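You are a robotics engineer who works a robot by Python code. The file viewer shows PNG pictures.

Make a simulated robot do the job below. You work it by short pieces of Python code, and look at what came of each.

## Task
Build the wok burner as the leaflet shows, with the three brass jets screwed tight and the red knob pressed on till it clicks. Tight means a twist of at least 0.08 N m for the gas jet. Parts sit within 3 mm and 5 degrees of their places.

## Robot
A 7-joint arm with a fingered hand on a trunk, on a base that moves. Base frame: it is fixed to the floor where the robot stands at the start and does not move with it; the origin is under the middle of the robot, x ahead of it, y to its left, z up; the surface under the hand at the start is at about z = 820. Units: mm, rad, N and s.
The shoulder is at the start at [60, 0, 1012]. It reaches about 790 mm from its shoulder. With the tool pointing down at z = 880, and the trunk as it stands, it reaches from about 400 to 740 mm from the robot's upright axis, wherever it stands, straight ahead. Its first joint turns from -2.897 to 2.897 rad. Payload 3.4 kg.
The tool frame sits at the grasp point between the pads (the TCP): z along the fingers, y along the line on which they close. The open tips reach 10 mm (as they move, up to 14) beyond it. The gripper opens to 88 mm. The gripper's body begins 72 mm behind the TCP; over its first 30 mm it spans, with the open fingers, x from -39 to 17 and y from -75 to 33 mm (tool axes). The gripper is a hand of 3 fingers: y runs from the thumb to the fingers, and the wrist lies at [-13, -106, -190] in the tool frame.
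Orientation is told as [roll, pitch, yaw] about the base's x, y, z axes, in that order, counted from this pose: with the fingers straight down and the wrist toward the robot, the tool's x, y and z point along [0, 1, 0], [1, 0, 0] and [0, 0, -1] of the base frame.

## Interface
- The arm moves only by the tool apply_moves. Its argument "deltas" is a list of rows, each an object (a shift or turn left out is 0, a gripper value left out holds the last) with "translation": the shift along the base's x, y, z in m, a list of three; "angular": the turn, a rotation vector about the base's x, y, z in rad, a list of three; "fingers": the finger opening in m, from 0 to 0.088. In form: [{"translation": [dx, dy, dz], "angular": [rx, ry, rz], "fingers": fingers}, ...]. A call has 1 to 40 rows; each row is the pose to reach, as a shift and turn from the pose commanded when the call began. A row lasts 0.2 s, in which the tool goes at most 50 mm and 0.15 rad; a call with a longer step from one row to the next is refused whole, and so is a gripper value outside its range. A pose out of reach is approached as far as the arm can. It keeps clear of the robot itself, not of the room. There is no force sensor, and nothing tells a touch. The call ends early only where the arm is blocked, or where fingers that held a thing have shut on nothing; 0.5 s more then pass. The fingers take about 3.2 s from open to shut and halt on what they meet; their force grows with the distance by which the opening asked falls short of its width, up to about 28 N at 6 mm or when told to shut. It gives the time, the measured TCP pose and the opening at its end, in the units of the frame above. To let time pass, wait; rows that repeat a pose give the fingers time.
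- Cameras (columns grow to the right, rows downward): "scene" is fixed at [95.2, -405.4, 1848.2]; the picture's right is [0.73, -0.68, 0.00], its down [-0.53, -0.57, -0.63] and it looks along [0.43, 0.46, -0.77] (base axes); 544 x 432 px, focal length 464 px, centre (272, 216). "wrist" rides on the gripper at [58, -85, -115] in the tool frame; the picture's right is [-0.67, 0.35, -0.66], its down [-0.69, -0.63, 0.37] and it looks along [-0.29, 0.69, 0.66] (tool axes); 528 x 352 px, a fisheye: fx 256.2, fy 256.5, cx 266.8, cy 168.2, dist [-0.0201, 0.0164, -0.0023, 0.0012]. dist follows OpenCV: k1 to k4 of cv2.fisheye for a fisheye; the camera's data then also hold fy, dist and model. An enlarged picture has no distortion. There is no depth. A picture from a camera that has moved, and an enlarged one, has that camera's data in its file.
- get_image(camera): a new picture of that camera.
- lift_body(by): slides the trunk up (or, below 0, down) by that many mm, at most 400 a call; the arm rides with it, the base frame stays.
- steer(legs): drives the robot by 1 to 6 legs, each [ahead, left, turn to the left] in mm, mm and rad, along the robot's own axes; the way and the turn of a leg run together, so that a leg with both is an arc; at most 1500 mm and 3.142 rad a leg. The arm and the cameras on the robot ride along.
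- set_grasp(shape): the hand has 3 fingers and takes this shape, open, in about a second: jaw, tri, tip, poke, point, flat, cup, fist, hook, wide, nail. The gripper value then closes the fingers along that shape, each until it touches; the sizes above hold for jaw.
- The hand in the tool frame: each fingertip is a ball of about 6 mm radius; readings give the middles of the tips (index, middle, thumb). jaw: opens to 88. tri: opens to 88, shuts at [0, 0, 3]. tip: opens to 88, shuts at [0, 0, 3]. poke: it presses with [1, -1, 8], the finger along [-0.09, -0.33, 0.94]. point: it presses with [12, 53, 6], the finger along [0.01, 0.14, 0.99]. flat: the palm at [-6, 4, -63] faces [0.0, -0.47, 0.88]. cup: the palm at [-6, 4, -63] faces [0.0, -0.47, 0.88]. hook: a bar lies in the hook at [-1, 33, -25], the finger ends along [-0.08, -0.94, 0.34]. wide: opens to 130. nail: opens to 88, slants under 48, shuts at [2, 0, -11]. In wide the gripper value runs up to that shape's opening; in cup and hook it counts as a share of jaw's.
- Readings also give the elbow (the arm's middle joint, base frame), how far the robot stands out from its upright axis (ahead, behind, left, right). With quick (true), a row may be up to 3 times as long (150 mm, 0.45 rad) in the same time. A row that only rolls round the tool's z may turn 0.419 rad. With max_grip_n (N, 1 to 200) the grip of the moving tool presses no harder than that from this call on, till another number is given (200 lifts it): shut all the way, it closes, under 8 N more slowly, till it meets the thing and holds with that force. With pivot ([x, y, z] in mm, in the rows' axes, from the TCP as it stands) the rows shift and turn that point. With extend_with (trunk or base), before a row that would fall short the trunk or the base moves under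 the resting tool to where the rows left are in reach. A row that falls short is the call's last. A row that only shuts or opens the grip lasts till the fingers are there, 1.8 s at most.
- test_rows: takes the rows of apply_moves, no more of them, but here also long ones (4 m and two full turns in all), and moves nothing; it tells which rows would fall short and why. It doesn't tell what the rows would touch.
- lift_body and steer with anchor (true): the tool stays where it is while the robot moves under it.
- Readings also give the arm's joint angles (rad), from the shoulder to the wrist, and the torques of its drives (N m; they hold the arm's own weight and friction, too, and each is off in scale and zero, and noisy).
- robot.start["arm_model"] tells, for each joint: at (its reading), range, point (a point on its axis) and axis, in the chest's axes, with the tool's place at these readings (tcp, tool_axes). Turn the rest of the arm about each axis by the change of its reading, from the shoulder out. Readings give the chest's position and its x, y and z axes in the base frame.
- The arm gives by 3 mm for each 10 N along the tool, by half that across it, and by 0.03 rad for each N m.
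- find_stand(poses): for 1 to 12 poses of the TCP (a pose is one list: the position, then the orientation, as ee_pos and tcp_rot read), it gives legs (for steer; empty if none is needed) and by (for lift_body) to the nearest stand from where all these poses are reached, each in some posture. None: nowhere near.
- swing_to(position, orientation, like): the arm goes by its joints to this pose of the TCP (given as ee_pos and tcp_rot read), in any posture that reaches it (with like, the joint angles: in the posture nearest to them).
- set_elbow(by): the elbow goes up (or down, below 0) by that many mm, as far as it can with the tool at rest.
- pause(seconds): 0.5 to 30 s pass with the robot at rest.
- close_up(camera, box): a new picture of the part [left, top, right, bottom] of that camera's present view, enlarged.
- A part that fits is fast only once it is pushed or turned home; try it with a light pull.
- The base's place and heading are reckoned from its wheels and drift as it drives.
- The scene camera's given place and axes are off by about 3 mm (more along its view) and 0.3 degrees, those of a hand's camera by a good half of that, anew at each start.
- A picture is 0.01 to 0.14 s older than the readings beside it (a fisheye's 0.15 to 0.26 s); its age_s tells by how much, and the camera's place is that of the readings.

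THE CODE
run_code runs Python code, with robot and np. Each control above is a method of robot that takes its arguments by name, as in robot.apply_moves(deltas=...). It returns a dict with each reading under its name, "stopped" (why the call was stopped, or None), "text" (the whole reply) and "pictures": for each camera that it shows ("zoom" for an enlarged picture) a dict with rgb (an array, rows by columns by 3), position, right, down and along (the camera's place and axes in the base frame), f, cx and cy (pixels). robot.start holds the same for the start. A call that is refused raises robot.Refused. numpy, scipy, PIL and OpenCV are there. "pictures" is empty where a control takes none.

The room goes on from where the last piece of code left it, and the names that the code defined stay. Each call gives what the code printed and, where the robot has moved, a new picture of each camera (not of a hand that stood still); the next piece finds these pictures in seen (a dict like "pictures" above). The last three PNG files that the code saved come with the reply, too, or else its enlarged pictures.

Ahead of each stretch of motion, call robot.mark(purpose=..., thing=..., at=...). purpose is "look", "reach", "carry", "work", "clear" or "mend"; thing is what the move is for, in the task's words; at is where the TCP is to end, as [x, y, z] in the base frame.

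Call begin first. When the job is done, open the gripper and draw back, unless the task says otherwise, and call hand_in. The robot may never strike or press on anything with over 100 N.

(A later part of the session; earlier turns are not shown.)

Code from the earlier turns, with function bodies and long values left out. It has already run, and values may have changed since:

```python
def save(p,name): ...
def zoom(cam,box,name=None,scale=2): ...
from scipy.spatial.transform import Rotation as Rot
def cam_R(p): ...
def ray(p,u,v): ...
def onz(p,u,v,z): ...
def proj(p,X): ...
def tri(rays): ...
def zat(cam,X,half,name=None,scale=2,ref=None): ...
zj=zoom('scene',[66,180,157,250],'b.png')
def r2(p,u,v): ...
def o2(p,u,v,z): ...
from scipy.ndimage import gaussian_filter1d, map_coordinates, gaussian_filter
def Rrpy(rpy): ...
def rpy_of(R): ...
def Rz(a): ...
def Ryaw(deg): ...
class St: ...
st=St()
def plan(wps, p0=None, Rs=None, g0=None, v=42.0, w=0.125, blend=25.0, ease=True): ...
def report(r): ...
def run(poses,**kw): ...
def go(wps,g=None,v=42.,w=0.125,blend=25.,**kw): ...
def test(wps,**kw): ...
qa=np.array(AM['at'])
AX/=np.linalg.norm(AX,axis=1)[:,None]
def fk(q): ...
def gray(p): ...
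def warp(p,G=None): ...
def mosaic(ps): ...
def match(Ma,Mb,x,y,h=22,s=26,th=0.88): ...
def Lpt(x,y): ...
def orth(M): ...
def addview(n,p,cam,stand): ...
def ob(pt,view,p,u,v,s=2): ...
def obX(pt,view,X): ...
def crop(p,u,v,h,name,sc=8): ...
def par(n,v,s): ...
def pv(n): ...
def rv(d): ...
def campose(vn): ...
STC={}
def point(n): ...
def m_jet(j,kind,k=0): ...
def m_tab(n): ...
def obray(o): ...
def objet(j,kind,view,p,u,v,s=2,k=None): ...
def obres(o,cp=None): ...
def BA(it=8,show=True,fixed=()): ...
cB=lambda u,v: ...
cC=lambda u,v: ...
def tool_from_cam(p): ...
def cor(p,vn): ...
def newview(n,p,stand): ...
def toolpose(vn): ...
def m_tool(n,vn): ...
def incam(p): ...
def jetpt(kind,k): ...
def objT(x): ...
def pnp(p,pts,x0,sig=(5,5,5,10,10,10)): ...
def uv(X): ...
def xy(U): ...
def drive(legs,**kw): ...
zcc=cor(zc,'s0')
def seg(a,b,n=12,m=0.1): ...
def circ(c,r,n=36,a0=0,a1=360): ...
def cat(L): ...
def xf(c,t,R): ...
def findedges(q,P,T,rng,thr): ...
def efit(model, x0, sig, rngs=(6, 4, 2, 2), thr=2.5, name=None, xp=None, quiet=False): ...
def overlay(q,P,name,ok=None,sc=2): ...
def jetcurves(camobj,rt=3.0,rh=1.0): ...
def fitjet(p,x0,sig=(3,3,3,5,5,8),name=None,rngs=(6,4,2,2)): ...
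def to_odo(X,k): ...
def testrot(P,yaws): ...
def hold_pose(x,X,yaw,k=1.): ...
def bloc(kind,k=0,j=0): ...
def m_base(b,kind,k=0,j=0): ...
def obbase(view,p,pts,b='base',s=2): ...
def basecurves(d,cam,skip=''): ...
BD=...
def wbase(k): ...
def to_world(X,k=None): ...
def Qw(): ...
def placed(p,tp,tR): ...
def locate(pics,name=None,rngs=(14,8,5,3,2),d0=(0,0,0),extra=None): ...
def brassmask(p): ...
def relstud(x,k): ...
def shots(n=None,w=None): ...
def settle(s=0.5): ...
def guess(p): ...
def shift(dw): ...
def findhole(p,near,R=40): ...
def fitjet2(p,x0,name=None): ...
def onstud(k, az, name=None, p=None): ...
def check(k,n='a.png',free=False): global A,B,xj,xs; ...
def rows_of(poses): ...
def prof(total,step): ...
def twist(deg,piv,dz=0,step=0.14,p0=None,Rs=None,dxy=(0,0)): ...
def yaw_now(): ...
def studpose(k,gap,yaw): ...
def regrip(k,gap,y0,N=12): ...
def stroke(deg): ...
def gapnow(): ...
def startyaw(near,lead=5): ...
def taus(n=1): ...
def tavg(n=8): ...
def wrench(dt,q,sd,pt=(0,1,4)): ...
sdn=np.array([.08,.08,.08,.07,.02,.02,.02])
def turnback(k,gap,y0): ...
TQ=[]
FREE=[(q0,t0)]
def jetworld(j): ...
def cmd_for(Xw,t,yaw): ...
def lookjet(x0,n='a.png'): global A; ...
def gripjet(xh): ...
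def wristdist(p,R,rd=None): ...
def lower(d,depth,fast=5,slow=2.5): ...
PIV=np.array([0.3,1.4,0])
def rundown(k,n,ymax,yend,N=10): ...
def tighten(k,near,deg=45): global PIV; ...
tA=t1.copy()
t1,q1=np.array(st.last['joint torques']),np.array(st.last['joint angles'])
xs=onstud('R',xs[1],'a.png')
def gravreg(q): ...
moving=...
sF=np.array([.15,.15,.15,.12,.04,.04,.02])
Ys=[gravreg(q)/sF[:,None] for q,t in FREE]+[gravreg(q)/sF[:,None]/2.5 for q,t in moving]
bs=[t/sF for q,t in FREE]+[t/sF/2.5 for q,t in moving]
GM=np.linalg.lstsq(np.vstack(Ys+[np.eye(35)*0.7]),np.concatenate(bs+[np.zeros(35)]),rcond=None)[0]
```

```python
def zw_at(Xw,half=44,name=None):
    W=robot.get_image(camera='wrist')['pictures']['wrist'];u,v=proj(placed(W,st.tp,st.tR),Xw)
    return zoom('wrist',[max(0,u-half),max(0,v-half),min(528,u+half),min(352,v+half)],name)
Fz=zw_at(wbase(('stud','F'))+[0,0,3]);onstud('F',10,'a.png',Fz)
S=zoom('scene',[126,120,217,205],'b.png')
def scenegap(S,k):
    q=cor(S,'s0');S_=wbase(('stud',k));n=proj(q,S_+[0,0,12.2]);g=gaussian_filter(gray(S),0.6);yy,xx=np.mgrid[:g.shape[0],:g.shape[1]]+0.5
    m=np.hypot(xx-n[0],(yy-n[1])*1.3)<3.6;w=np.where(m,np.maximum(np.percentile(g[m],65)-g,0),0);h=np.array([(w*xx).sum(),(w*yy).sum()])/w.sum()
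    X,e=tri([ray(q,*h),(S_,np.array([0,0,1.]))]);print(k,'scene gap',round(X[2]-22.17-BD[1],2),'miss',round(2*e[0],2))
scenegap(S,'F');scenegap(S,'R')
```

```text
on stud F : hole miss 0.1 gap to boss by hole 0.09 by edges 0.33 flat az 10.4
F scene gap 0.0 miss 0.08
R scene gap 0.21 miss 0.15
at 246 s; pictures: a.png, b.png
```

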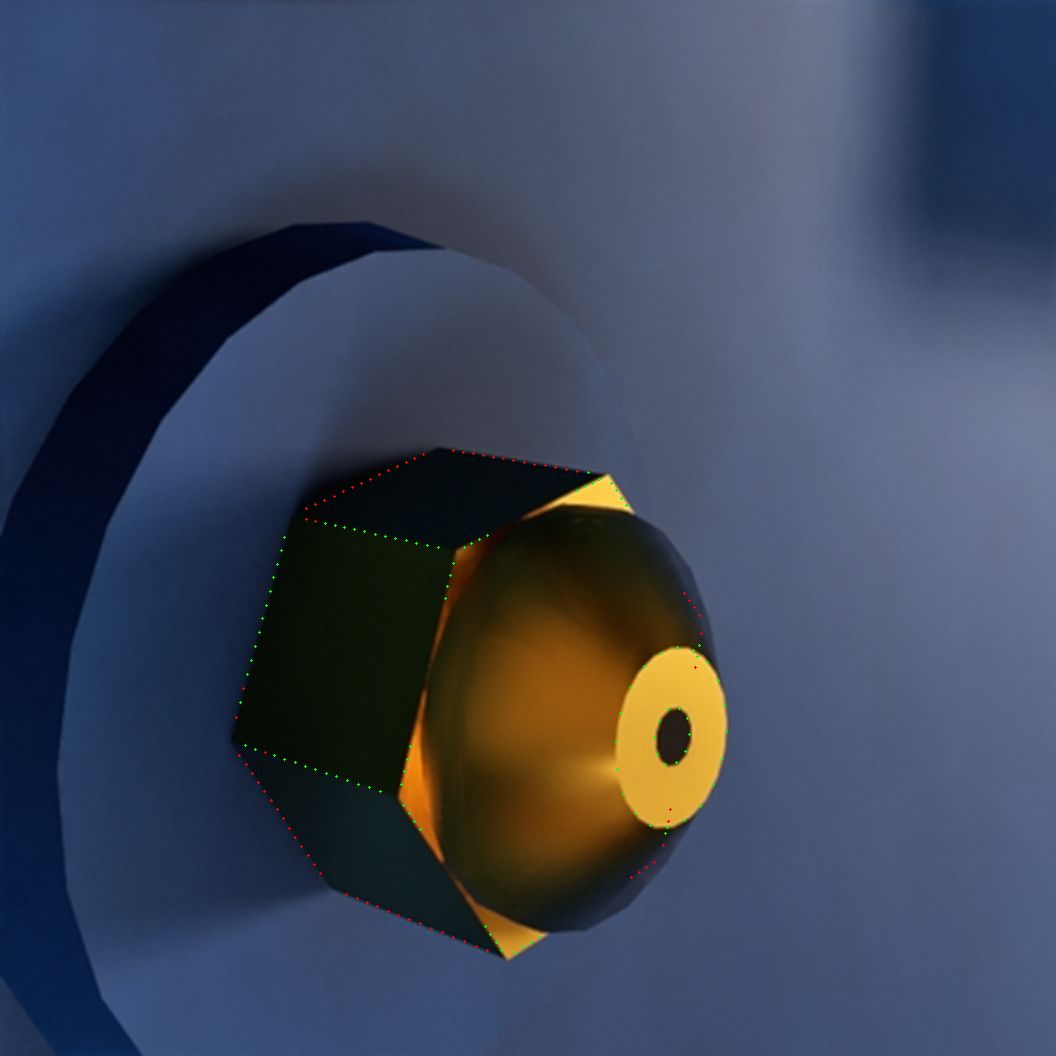

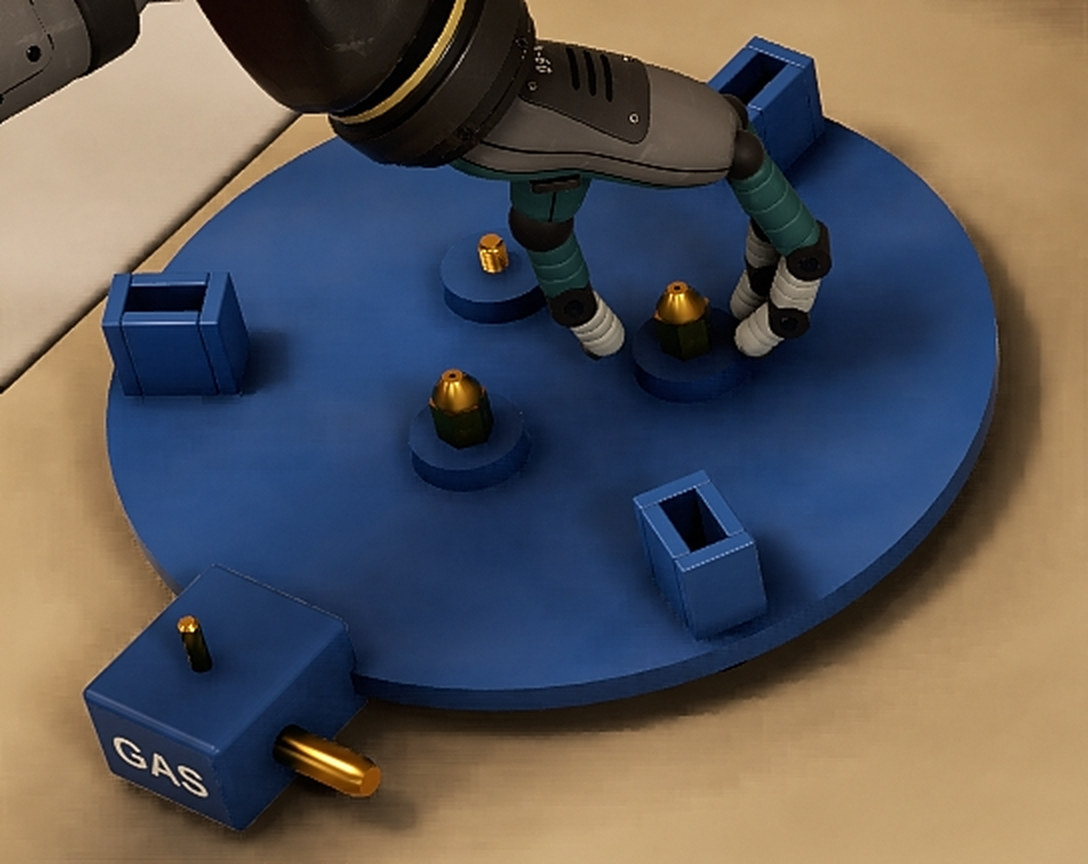

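```python
robot.mark(purpose='mend',thing='brass jet',at=st.p.tolist())
PIV=np.array([0.2,1.9,0])
ps=turnback('R',0.3,80);r=run(ps+[(ps[-1][0],ps[-1][1],0)],max_grip_n=26)
r=run(twist(-93,PIV,dz=-0.2,step=0.14));check('R');print(st.last['joint torques'],st.last['fingertips'])
def wnow(): return wrench(np.array(st.last['joint torques'])-gravreg(np.array(st.last['joint angles']))@GM,np.array(st.last['joint angles']),sF*1.3,pt=(-1,2,4))
wnow()
```

```text
t 251.9 stop None pos [621.4, 549.7, 861.6] err [-0.85 -2.88  1.17] rpy [ 0.11  0.4  79.7 ] rerr [-0.37  0.18 -0.3 ] g 7.0
   q [-0.36, 0.826, -0.468, 1.311, 1.121, 0.995, -1.616] tau [-0.9, -14.69, -1.54, -5.67, 0.98, 0.28, 0.14] tips [[7.0, 11.0, 3.1], [-9.8, 9.9, 2.7], [0.5, -6.9, 2.6]]
t 255.1 stop None pos [619.3, 561.3, 859.7] err [-1.19  6.58 -0.53] rpy [  0.46  -0.17 -12.26] rerr [ 0.41 -0.27  0.74] g 6.2
   q [-1.161, 1.164, -1.285, 1.484, 0.859, 0.737, 0.464] tau [6.91, -10.26, -10.63, 2.53, -2.61, 0.34, -0.19] tips [[3.8, 6.9, 3.0], [-11.5, 12.4, 4.6], [-8.7, -6.3, 0.5]]
fit [ 0.41  2.99 -0.18  0.   -0.    0.2 ] +- [0.02 0.03 0.04 0.03 0.04 0.03] n 353 med px 0.19
true tool [616.72 567.66 857.93] minus cmd [-0.04  7.6  -2.3 ] rot [ 0.45 -0.25  0.99]
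on stud R : hole miss 0.04 gap to boss by hole 0.22 by edges 0.17 flat az 14.4
[7.21, -11.28, -10.26, 2.97, -2.52, 0.25, -0.26] [[3.8, 6.9, 3.0], [-11.5, 12.4, 4.6], [-8.7, -6.3, 0.5]]
wrench by hand [-4.257, -14.029, 3.253, 0.077, 0.064, 0.005] +- [0.568, 0.295, 0.431, 0.075, 0.092, 0.062] res [ 0.28 -0.24  0.21 -0.1   0.    0.01 -0.  ]
at 256 s; pictures: scene, wrist, a.png
```

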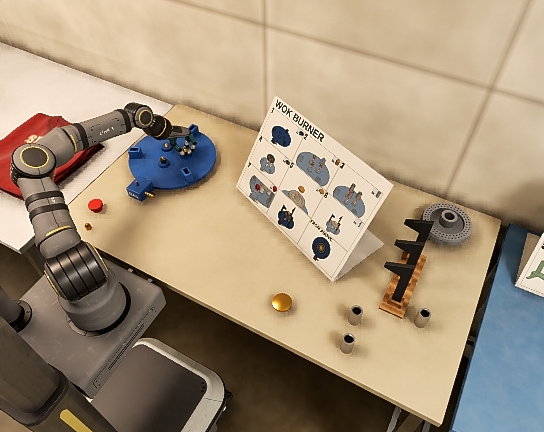

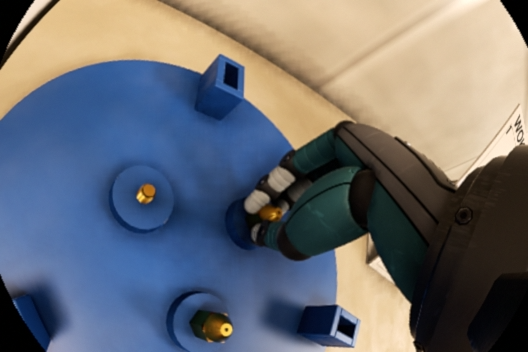

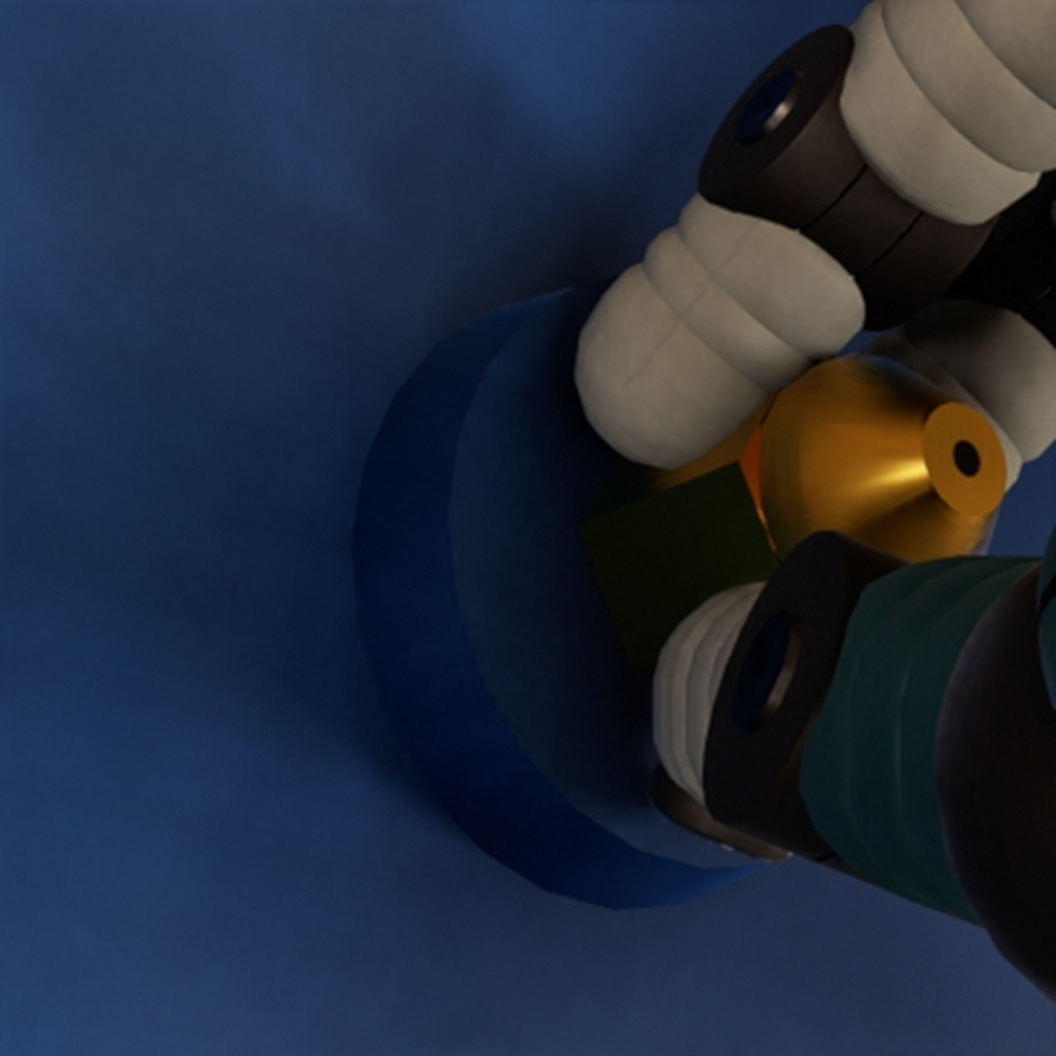

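```python
PIV=np.array([-0.5,1.5,0])
r=regrip('R',0.0,29,N=20)
r=run(twist(-36,PIV,step=0.12));check('R');print(st.last['fingertips']);wnow()
```

```text
t 260.6 stop None pos [621.8, 556.2, 861.7] err [0.97 2.01 1.57] rpy [ 0.11  0.11 29.16] rerr [0.04 0.16 0.16] g 8.7
   q [-0.808, 0.738, -0.784, 1.625, 1.075, 0.464, -0.728] tau [0.99, -11.93, -4.9, -3.74, -0.15, -0.43, 0.06] tips [[5.9, 8.0, 3.7], [-8.9, 10.1, 2.3], [1.0, -10.5, 1.6]]
t 262.6 stop None pos [620.5, 555.5, 860.7] err [-0.46  0.34  0.57] rpy [ 0.06 -0.06 -6.65] rerr [ 0.05 -0.06  0.35] g 7.1
   q [-1.145, 1.1, -1.236, 1.527, 0.871, 0.667, 0.316] tau [1.43, -12.11, -7.75, -2.41, -0.4, -0.6, 0.15] tips [[10.2, 4.3, 2.1], [-10.3, 8.8, 3.6], [-3.6, -7.1, 0.4]]
fit [ 0.38  0.4   0.51 -0.01 -0.01  0.06] +- [0.03 0.03 0.05 0.04 0.04 0.03] n 350 med px 0.23
true tool [617.04 561.57 858.92] minus cmd [-0.19  1.06 -1.22] rot [0.04 0.04 0.41]
on stud R : hole miss 0.06 gap to boss by hole 0.22 by edges 0.21 flat az 14.3
[[8.2, 4.7, 2.3], [-10.5, 10.4, 2.4], [-3.6, -7.1, 0.4]]
wrench by hand [0.027, -2.421, 2.115, -0.033, -0.042, -0.146] +- [0.578, 0.294, 0.446, 0.076, 0.092, 0.062] res [-0.18  0.12 -0.13  0.08  0.   -0.01  0.  ]
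at 263 s; pictures: scene, wrist, a.png
```

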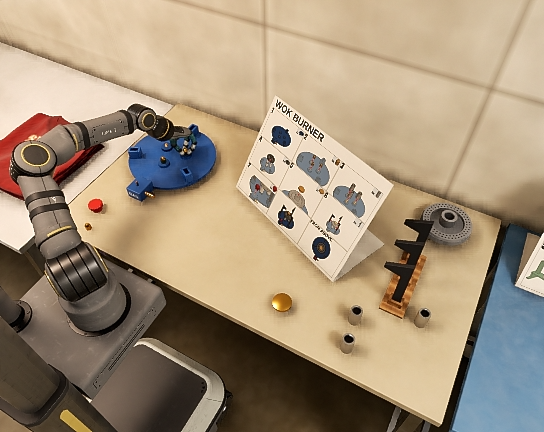

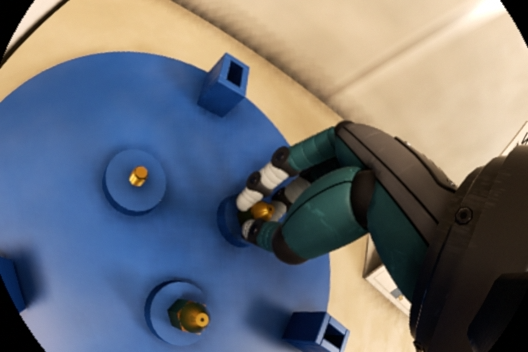

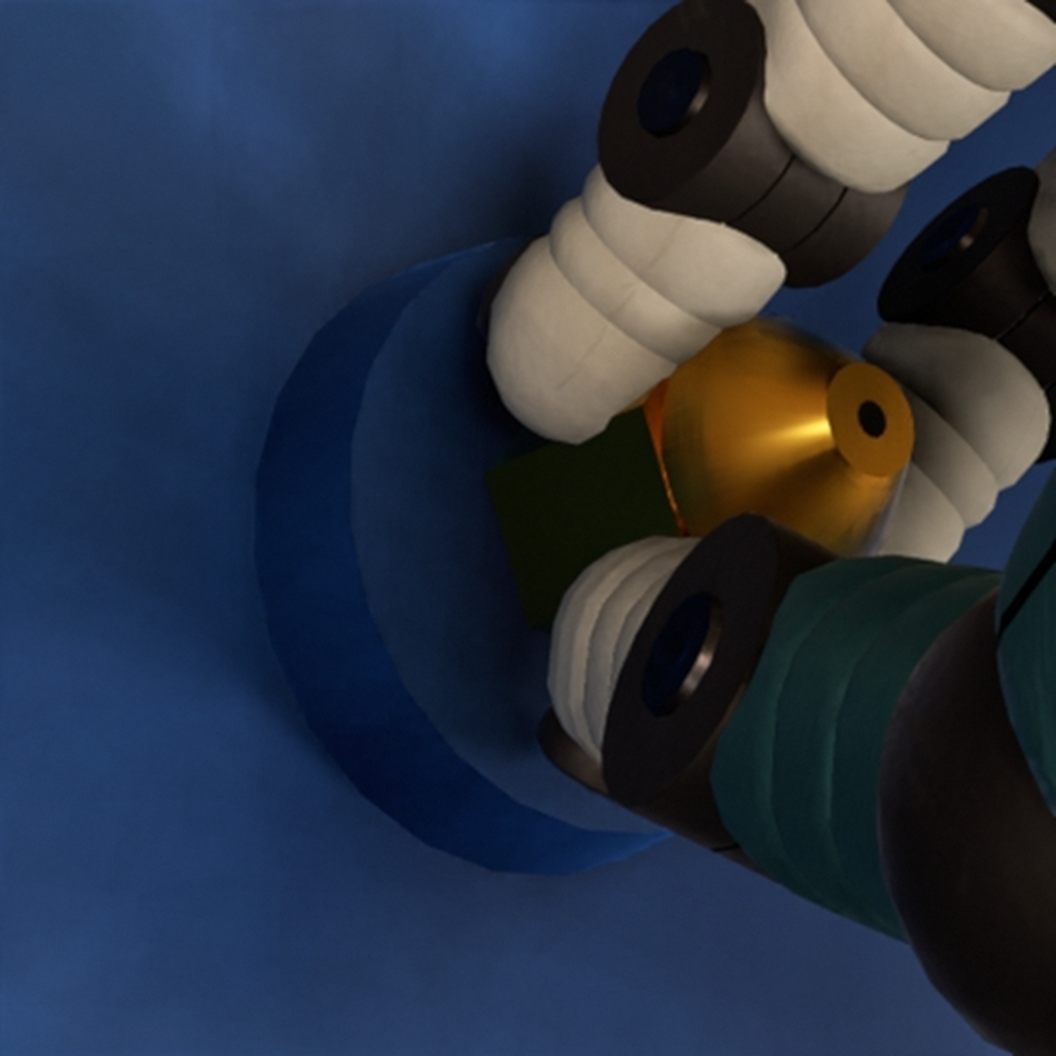

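```python
tl=[np.array(st.last['joint torques'])]+[np.array(settle()['joint torques']) for _ in range(2)];print(np.array(tl),st.last['fingertips']);q1=np.array(st.last['joint angles'])
r=run([(st.p,st.R,30)]);t0,s0,q0=tavg(3);FREE.append((q0,t0));print(t0,t0-gravreg(q0)@GM)
for t in tl+[np.mean(tl,0)]: wrench(t-t0,q1,sdn*1.2,pt=(-1.2,2.3,4))
check('R')
```

```text
[[  1.27 -12.18  -7.9   -2.08  -0.45  -0.62   0.17]
 [  1.56 -12.73  -7.74  -2.22  -0.35  -0.76   0.16]
 [  2.7  -11.46  -8.14  -1.1   -0.9   -0.4    0.12]] [[6.1, 6.2, 3.4], [-11.5, 10.8, 2.8], [-0.9, -9.4, 0.8]]
t 265.8 stop None pos [620.1, 555.4, 861.2] err [-0.86  0.24  1.07] rpy [ 0.06  0.   -6.82] rerr [ 0.06 -0.01  0.18] g 31.2
   q [-1.15, 1.119, -1.257, 1.524, 0.901, 0.684, 0.305] tau [-0.09, -12.01, -6.12, -2.71, -0.09, -0.3, 0.08] tips [[4.9, 21.8, 2.6], [-9.6, 21.1, 2.5], [-1.2, -21.7, 1.8]]
[ -0.01 -11.85  -6.13  -2.77  -0.09  -0.32   0.12] [-0.02  0.09  0.01 -0.02 -0.02  0.    0.01]
wrench by hand [-0.352, -2.485, 2.204, -0.005, -0.111, -0.106] +- [0.413, 0.193, 0.219, 0.053, 0.077, 0.053] res [-0.11  0.08 -0.11  0.09  0.01 -0.01 -0.01]
wrench by hand [0.371, -2.867, 2.371, 0.203, -0.086, 0.053] +- [0.413, 0.193, 0.219, 0.053, 0.077, 0.053] res [ 0.04 -0.24  0.19  0.12 -0.   -0.02 -0.  ]
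wrench by hand [-0.227, -4.672, 1.464, -0.103, 0.081, -0.226] +- [0.413, 0.193, 0.219, 0.053, 0.077, 0.053] res [ 0.02  0.09 -0.05 -0.09 -0.01  0.01  0.  ]
wrench by hand [-0.069, -3.341, 2.013, 0.032, -0.038, -0.093] +- [0.413, 0.193, 0.219, 0.053, 0.077, 0.053] res [-0.02 -0.02  0.01  0.04  0.   -0.   -0.  ]
fit [0.19 1.51 0.36 0.02 0.06 0.18] +- [0.03 0.02 0.04 0.04 0.04 0.03] n 355 med px 0.19
true tool [617.38 561.75 859.48] minus cmd [ 0.15  1.25 -0.65] rot [0.02 0.06 0.4 ]
on stud R : hole miss 0.03 gap to boss by hole 0.18 by edges 0.24 flat az 10.4
at 268 s; pictures: scene, wrist, a.png
```

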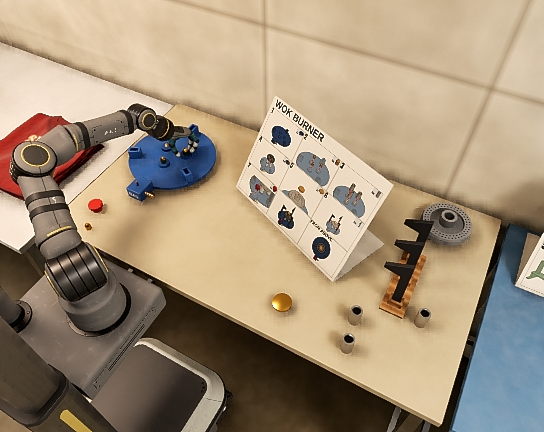

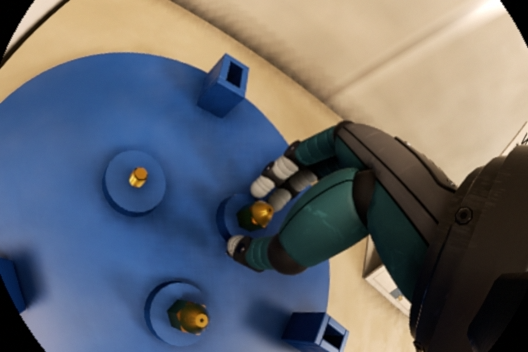

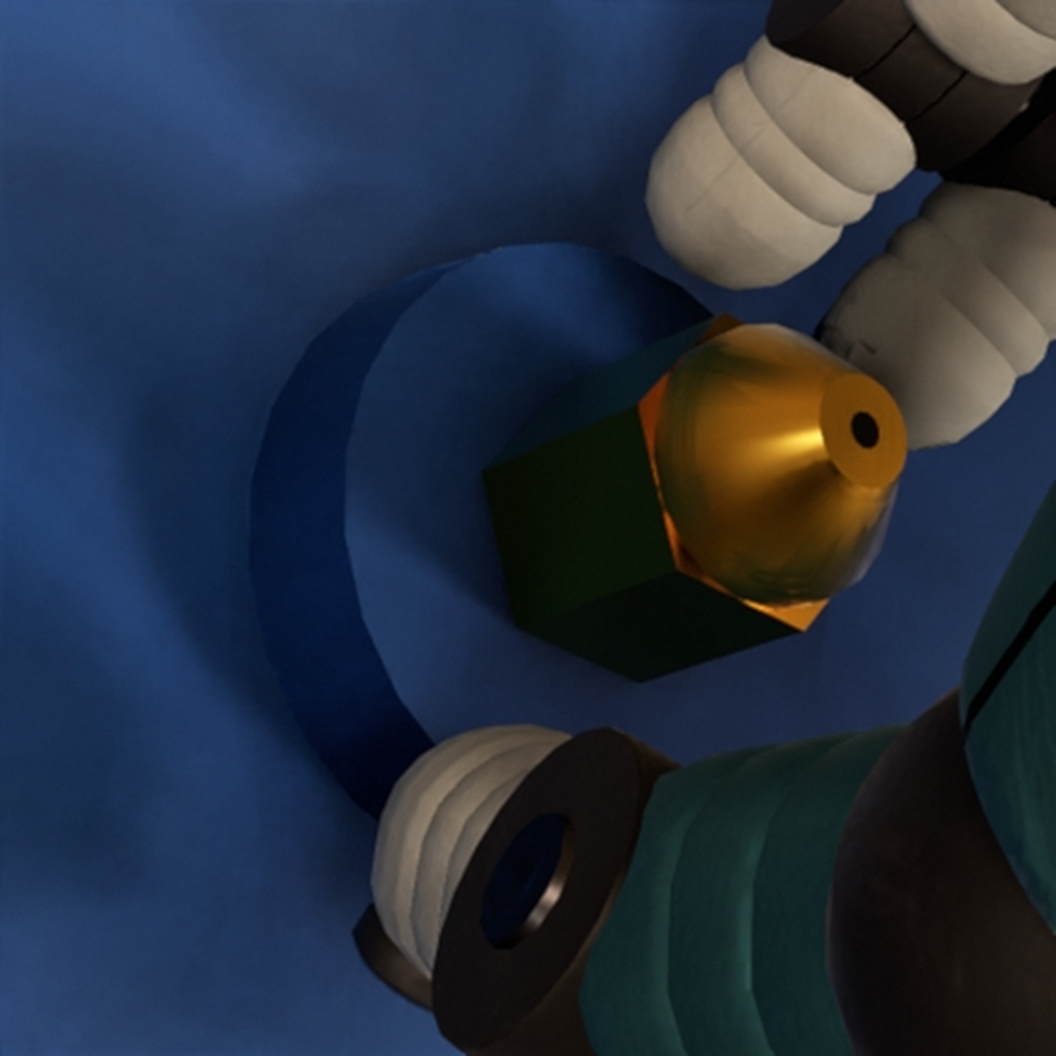

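```python
def fitjet_scene(p,X0,name=None):
    q=cor(p,'s0');q['mask']=brassmask(p);z=pv('zt')[0]
    def mod(x,co): return [(q,*xf(jetcurves(co,3,.95),np.array([x[0],x[1],z]),Rz(np.radians(x[2]))))]
    def cam(a): return Rz(np.radians(a)).T@(q['position']-X0)
    best=max(np.arange(0,60,2.),key=lambda a:findedges(*mod([X0[0],X0[1],a],cam(a))[0],1.0,6)[2].sum())
    x=efit(lambda x:mod(x,cam(best)),[X0[0],X0[1],best],[1,1,8],rngs=(2,1.5,1.5));return x
XA=o2(cor(zj,'s0'),246,534,pv('zt')[0]+22.17);xa=fitjet_scene(zj,XA)
a=o2(cor(zj,'s0'),259,620,818);b=o2(cor(zj,'s0'),297,611,818);print(XA,np.degrees(np.arctan2(*(b-a)[[1,0]]))+90)
for k in (-1,0,2):
    y=xa[2]+60*k-7;p,R=cmd_for([xa[0],xa[1],pv('zt')[0]],[0.3,0.5,42],y);print(y,wristdist(p-[0,0,30],R))
    test([(st.p+[0,0,60],None,None),(p+[0,0,55],R,None),(p-[0,0,30],R,None)])
```

```text
fit [258.62 527.9    5.33] +- [0.03 0.06 0.44] n 176 med px 0.14
[258.77 527.94 840.29] 64.86440323725472
-61.67362952729455 346.8432413318982
15 rows every row is in reach
fingertips at the last pose, as now bent (base frame): [[274.0, 507.0, 829.0], [262.0, 500.0, 829.0], [250.0, 542.0, 830.0]]
-1.6736295272945494 246.6703586979532
15 rows every row is in reach
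fingertips at the last pose, as now bent (base frame): [[281.0, 527.0, 829.0], [281.0, 513.0, 829.0], [238.0, 523.0, 830.0]]
118.32637047270545 237.8470799213271
23 rows every row is in reach
fingertips at the last pose, as now bent (base frame): [[247.0, 539.0, 829.0], [259.0, 545.0, 829.0], [272.0, 503.0, 830.0]]
at 268 s; pictures: scene, wrist
```

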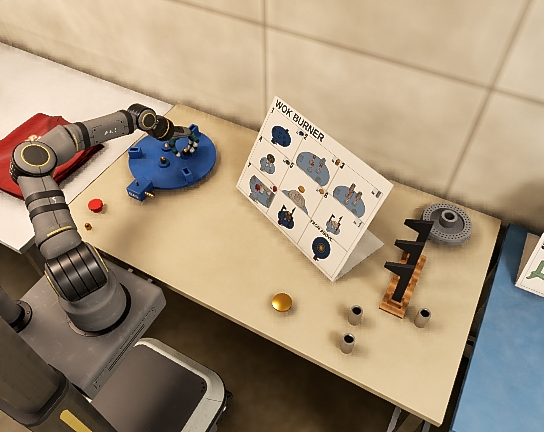

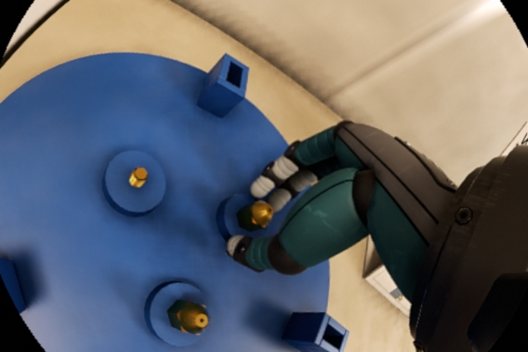

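```python
p,R=cmd_for([xa[0],xa[1],pv('zt')[0]],[0.3,0.5,42],xa[2]-7)
robot.mark(purpose='reach',thing='brass jet',at=(p-[0,0,30]).tolist())
r=go([(st.p+[0,0,62],None,None),(p+[0,0,58],R,None),(p,R,None)],v=35,blend=18)
xh=lookjet([0.3,0.5,42,0,0,7])
```

```text
t 273.4 stop None pos [259.4, 523.7, 863.3] err [-1.01  0.82  2.18] rpy [-0.23  0.17 -1.6 ] rerr [-0.22  0.18  0.07] g 31.2
   q [-1.426, -0.03, -0.164, 2.494, -0.862, 0.918, 2.227] tau [0.18, -4.94, -0.75, -3.92, -0.33, 0.25, 0.05] tips [[4.9, 21.8, 2.6], [-9.6, 21.1, 2.5], [0.7, -22.5, 1.0]]
fit [ 1.91  2.46 41.82  0.01 -0.55  6.31  2.97  0.94] +- [0.05 0.08 0.16 0.09 0.1  0.15 0.02 0.03] n 146 med px 0.13
fit [ 1.88  2.53 41.96  0.06 -0.5   6.36  2.98  0.95] +- [0.07 0.1  0.21 0.1  0.11 0.15 0.02 0.03] n 146 med px 0.12
at 274 s; pictures: scene, wrist, a.png
```

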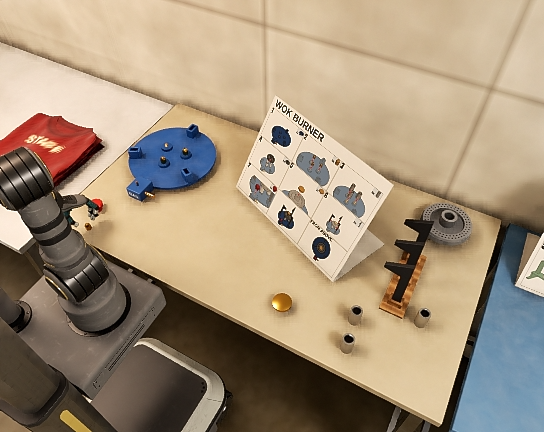

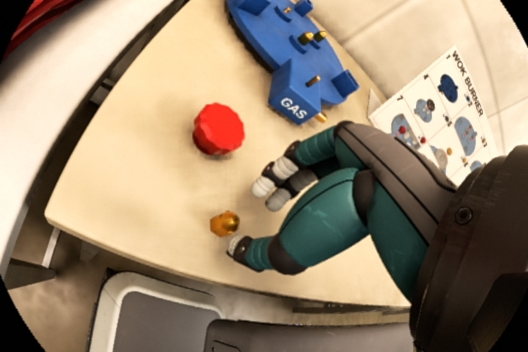

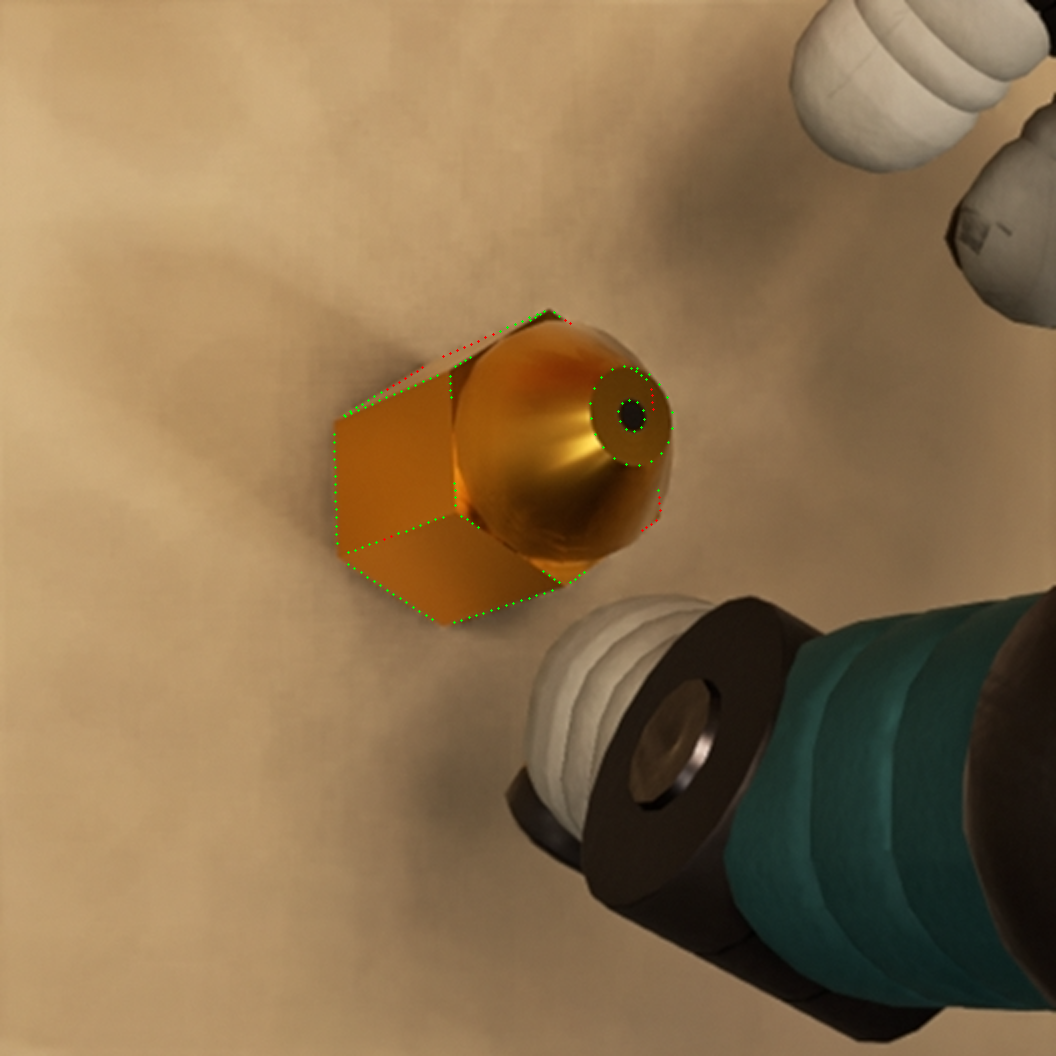

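```python
KN1=zoom('wrist',[174,86,262,174],'b.png');KN1pose=guess(KN1);KN1x=xh.copy()
def gripjet(xh):
    d=st.R@(xh[:3]-np.array([0.3,0.5,12.4]));p=st.p+d
    ps=plan([(st.p+[d[0],d[1],d[2]*.4],None,None),(p,None,None)],v=9,blend=3)
    run(ps);return run([(p,st.R,0)],max_grip_n=7)
r=gripjet(xh)
A=zoom('wrist',[198,172,286,260]);xj=fitjet2(A,[0.2,0,12,0,0,10],'a.png')
```

```text
t 275.7 stop None pos [262.7, 524.7, 832.9] err [0.21 0.3  1.34] rpy [-0.23  0.17 -1.6 ] rerr [-0.22  0.18  0.07] g 31.2
   q [-1.414, 0.084, -0.164, 2.503, -0.93, 0.824, 2.335] tau [-0.2, -6.53, -0.66, -3.25, -0.25, 0.41, 0.1] tips [[4.9, 21.8, 2.6], [-9.6, 21.1, 2.5], [0.7, -22.5, 1.0]]
t 277.7 stop None pos [262.6, 524.8, 833.0] err [0.11 0.4  1.44] rpy [-0.23  0.17 -1.6 ] rerr [-0.22  0.18  0.07] g 9.3
   q [-1.414, 0.084, -0.164, 2.503, -0.93, 0.824, 2.334] tau [-0.09, -5.51, -0.8, -3.31, -0.31, 0.29, 0.13] tips [[5.1, 8.7, 3.8], [-10.2, 5.7, 2.3], [0.7, -14.1, 2.7]]
fit [ 0.74 -1.65 12.95 -0.18  0.27 11.66  2.99  0.95] +- [0.06 0.1  0.16 0.11 0.12 0.19 0.02 0.03] n 97 med px 0.17
fit [ 0.87 -1.9  12.57 -0.34  0.16 11.58  2.98  0.95] +- [0.08 0.13 0.21 0.12 0.14 0.2  0.02 0.03] n 96 med px 0.16
at 278 s; pictures: scene, wrist, b.png, a.png
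```

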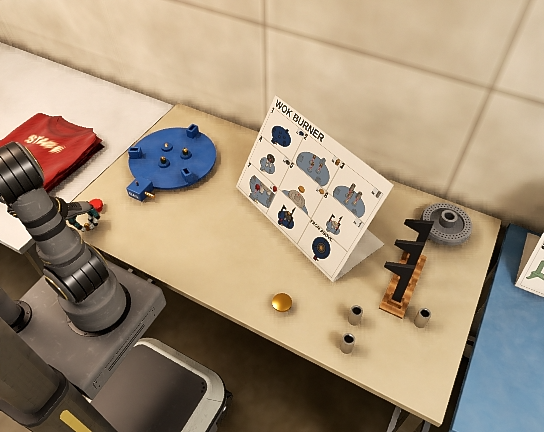

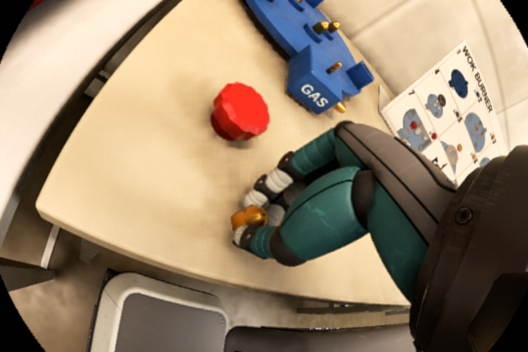

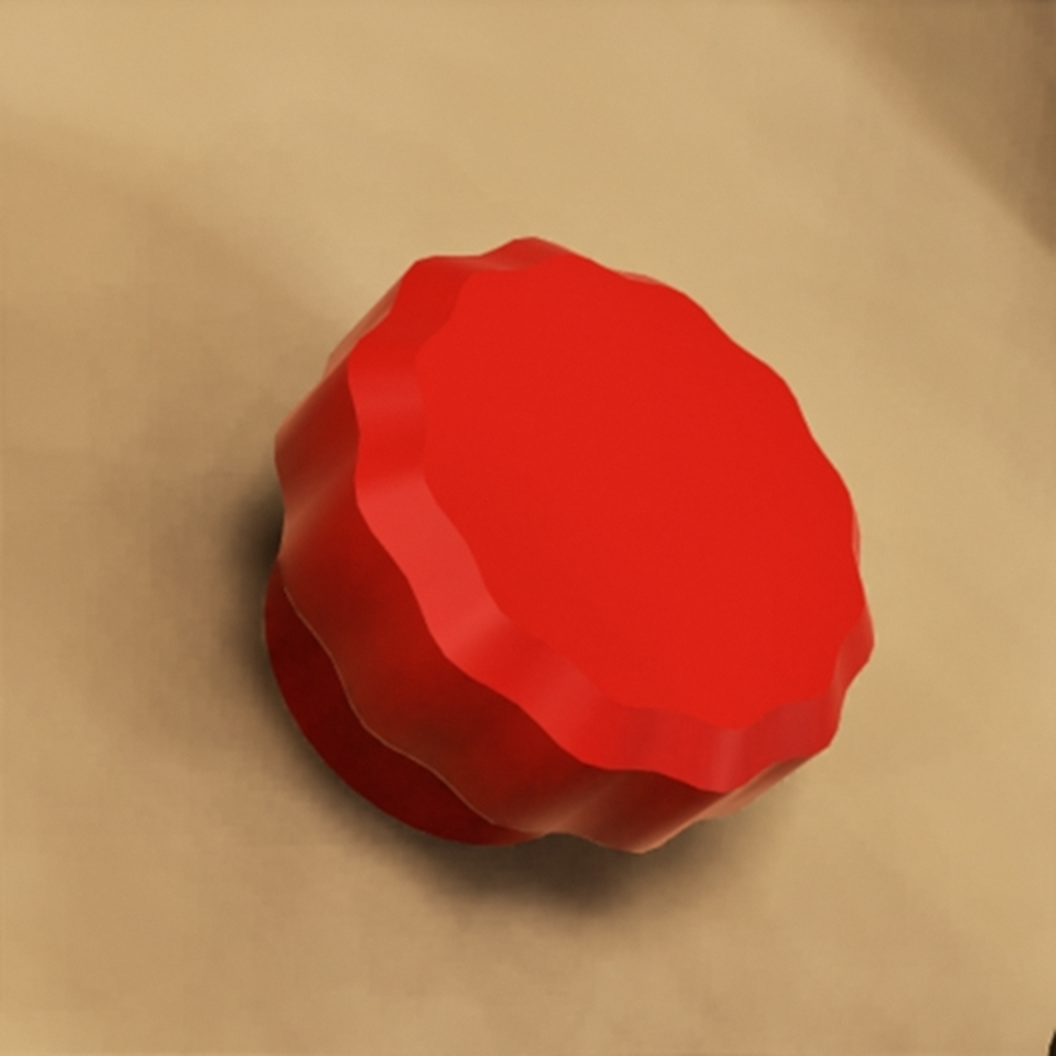

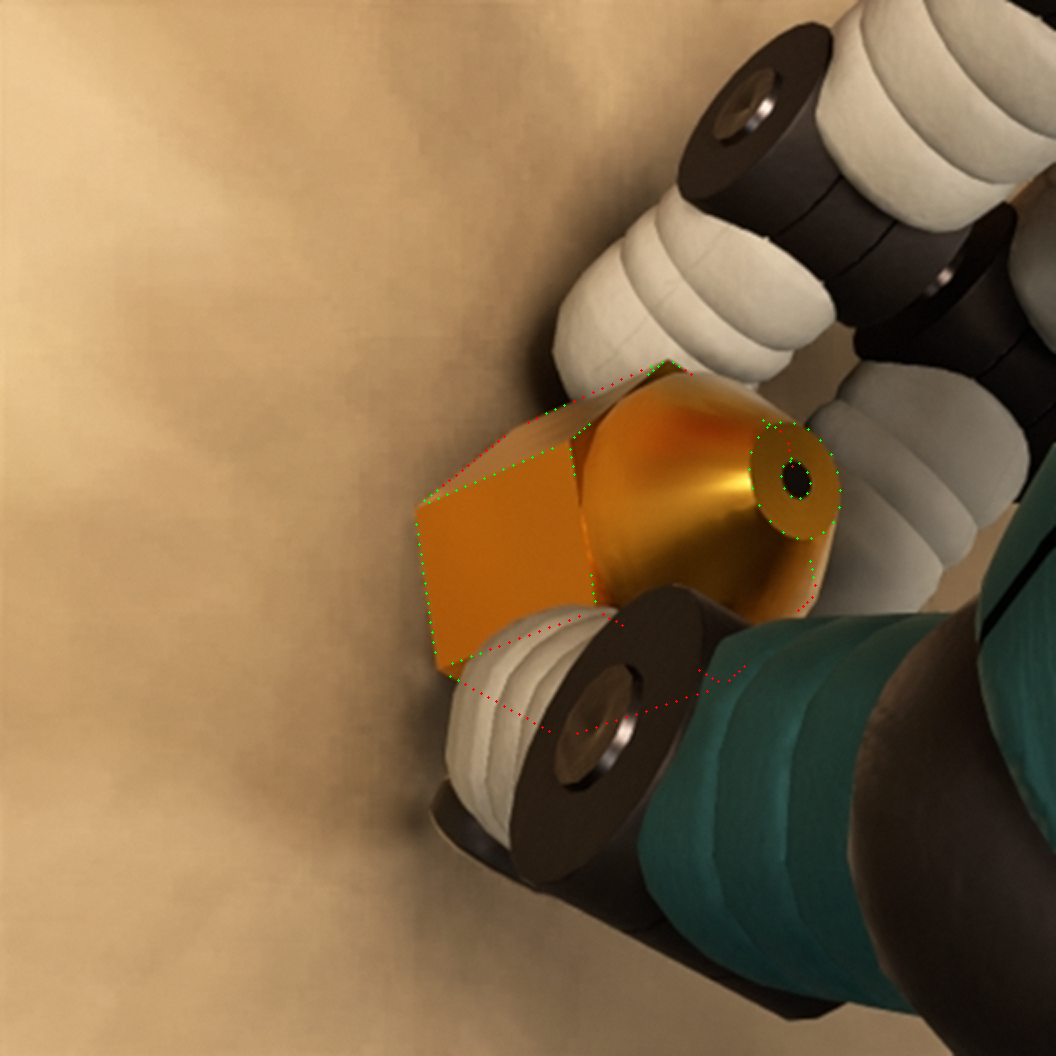

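```python
KN2=zoom('wrist',[196,68,284,156]);KN2pose=guess(KN2)
robot.mark(purpose='carry',thing='brass jet',at=studpose('L',4,0)[0].tolist())
r=robot.lift_body(by=100);st.p=st.p+[0,0,100];report(r);print(r['chest position'],r['trunk travel left (down, up)'])
settle()
zc2=zoom('scene',[0,230,240,412],'a.png');zoom('wrist',[90,250,420,352],'b.png')
```

```text
t 279.5 stop None pos [263.4, 523.7, 932.1] err [ 0.91 -0.7   0.54] rpy [-0.23  0.17 -1.6 ] rerr [-0.22  0.18  0.07] g 8.7
   q [-1.436, 0.084, -0.187, 2.503, -0.927, 0.824, 2.334] tau [0.04, -6.48, -0.73, -3.28, -0.21, 0.44, 0.07] tips [[5.1, 8.7, 3.8], [-9.9, 4.2, 3.4], [0.7, -14.1, 2.7]]
[98.5, 247.8, 1111.7] [-585.0, 5.0]
at 280 s; pictures: scene, wrist, a.png, b.png
```

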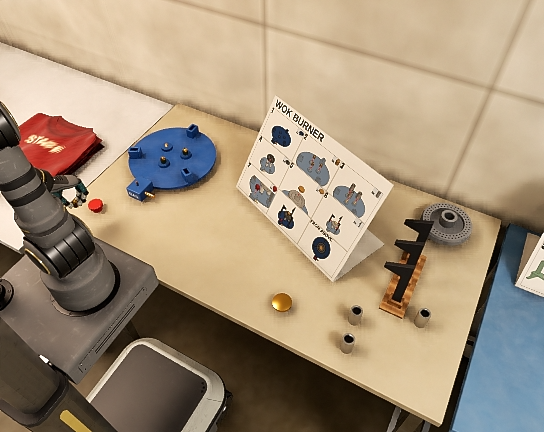

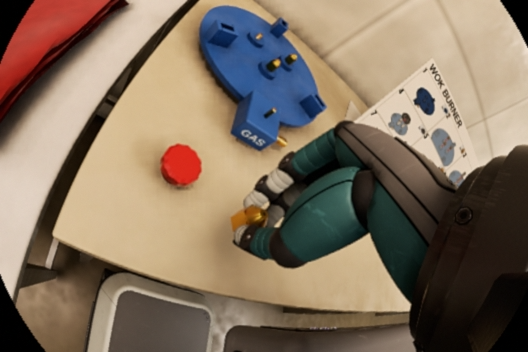

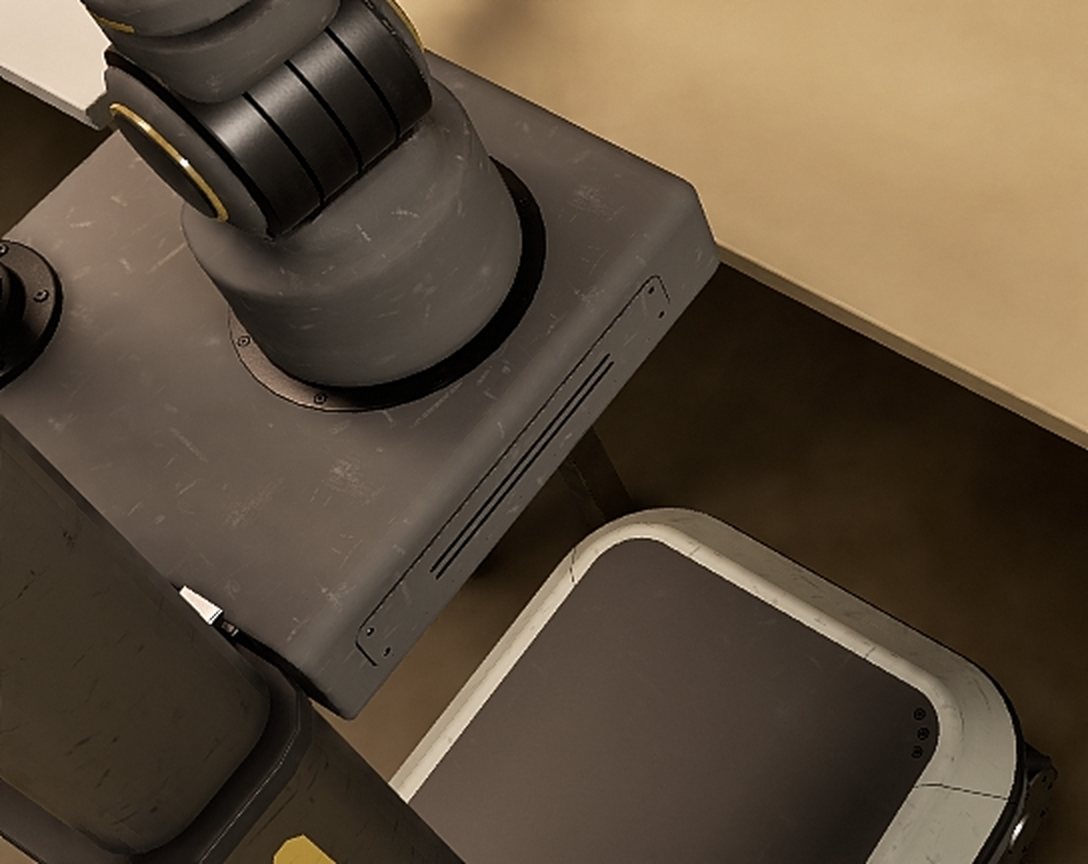

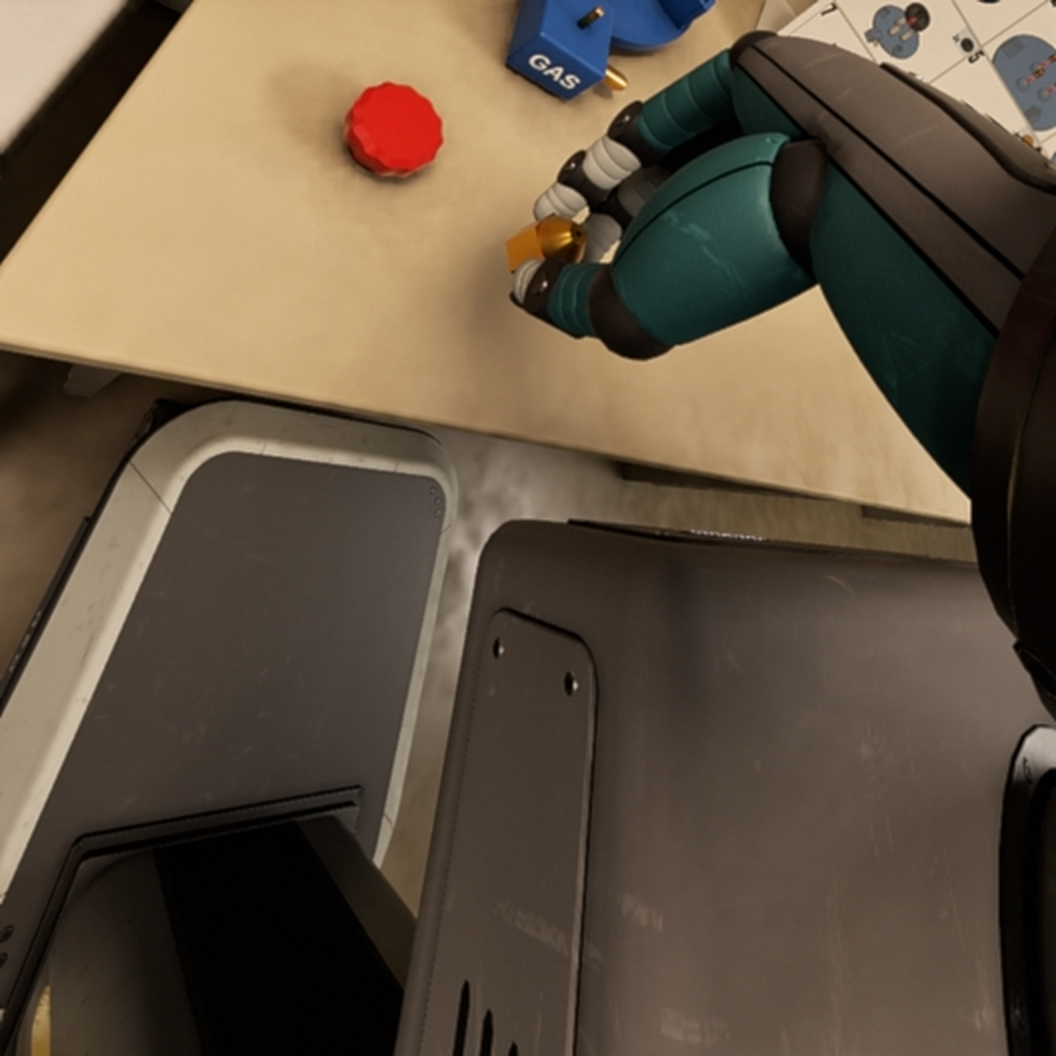

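```python
o1,d1=r2(zcc,753,283);o2_,d2=r2(cor(zc2,'s0'),720,261);X,e=tri([(o1+[0,0,100],d1),(o2_,d2)]);print('slab lower corner',uv(X),e)
assert X[2]>865
def newstand(k):
    STC[k]=STC[k-1].copy();par(f'st{k}',pv(f'st{k-1}').copy(),[6,6,.6]);st.stand=k
r=drive([[128,-115,0]]);newstand(2);print(r['chest position'])
settle();A,B=shots('a.png','b.png')
```

```text
slab lower corner [337.73 103.88 884.83] [np.float64(0.5002235563350038), np.float64(0.5002235563350623)]
t 281.7 stop None pos [421.4, 454.6, 932.8] err [-0.3  -0.   -0.45] rpy [-0.23  0.17 -1.72] rerr [-0.   -0.02 -0.06] g 8.8
   q [-1.435, 0.082, -0.187, 2.503, -0.927, 0.826, 2.328] tau [-0.06, -5.94, -0.84, -3.56, -0.28, 0.33, 0.11] tips [[5.6, 8.0, 3.4], [-10.2, 5.5, 2.7], [0.3, -15.3, 1.4]]
base uv [301.24  89.19   0.  ] 18.162762105647097 tcp uv [543.61 298.29 933.25]
[256.7, 177.7, 1112.3]
at 282 s; pictures: scene, wrist, a.png, b.png
```

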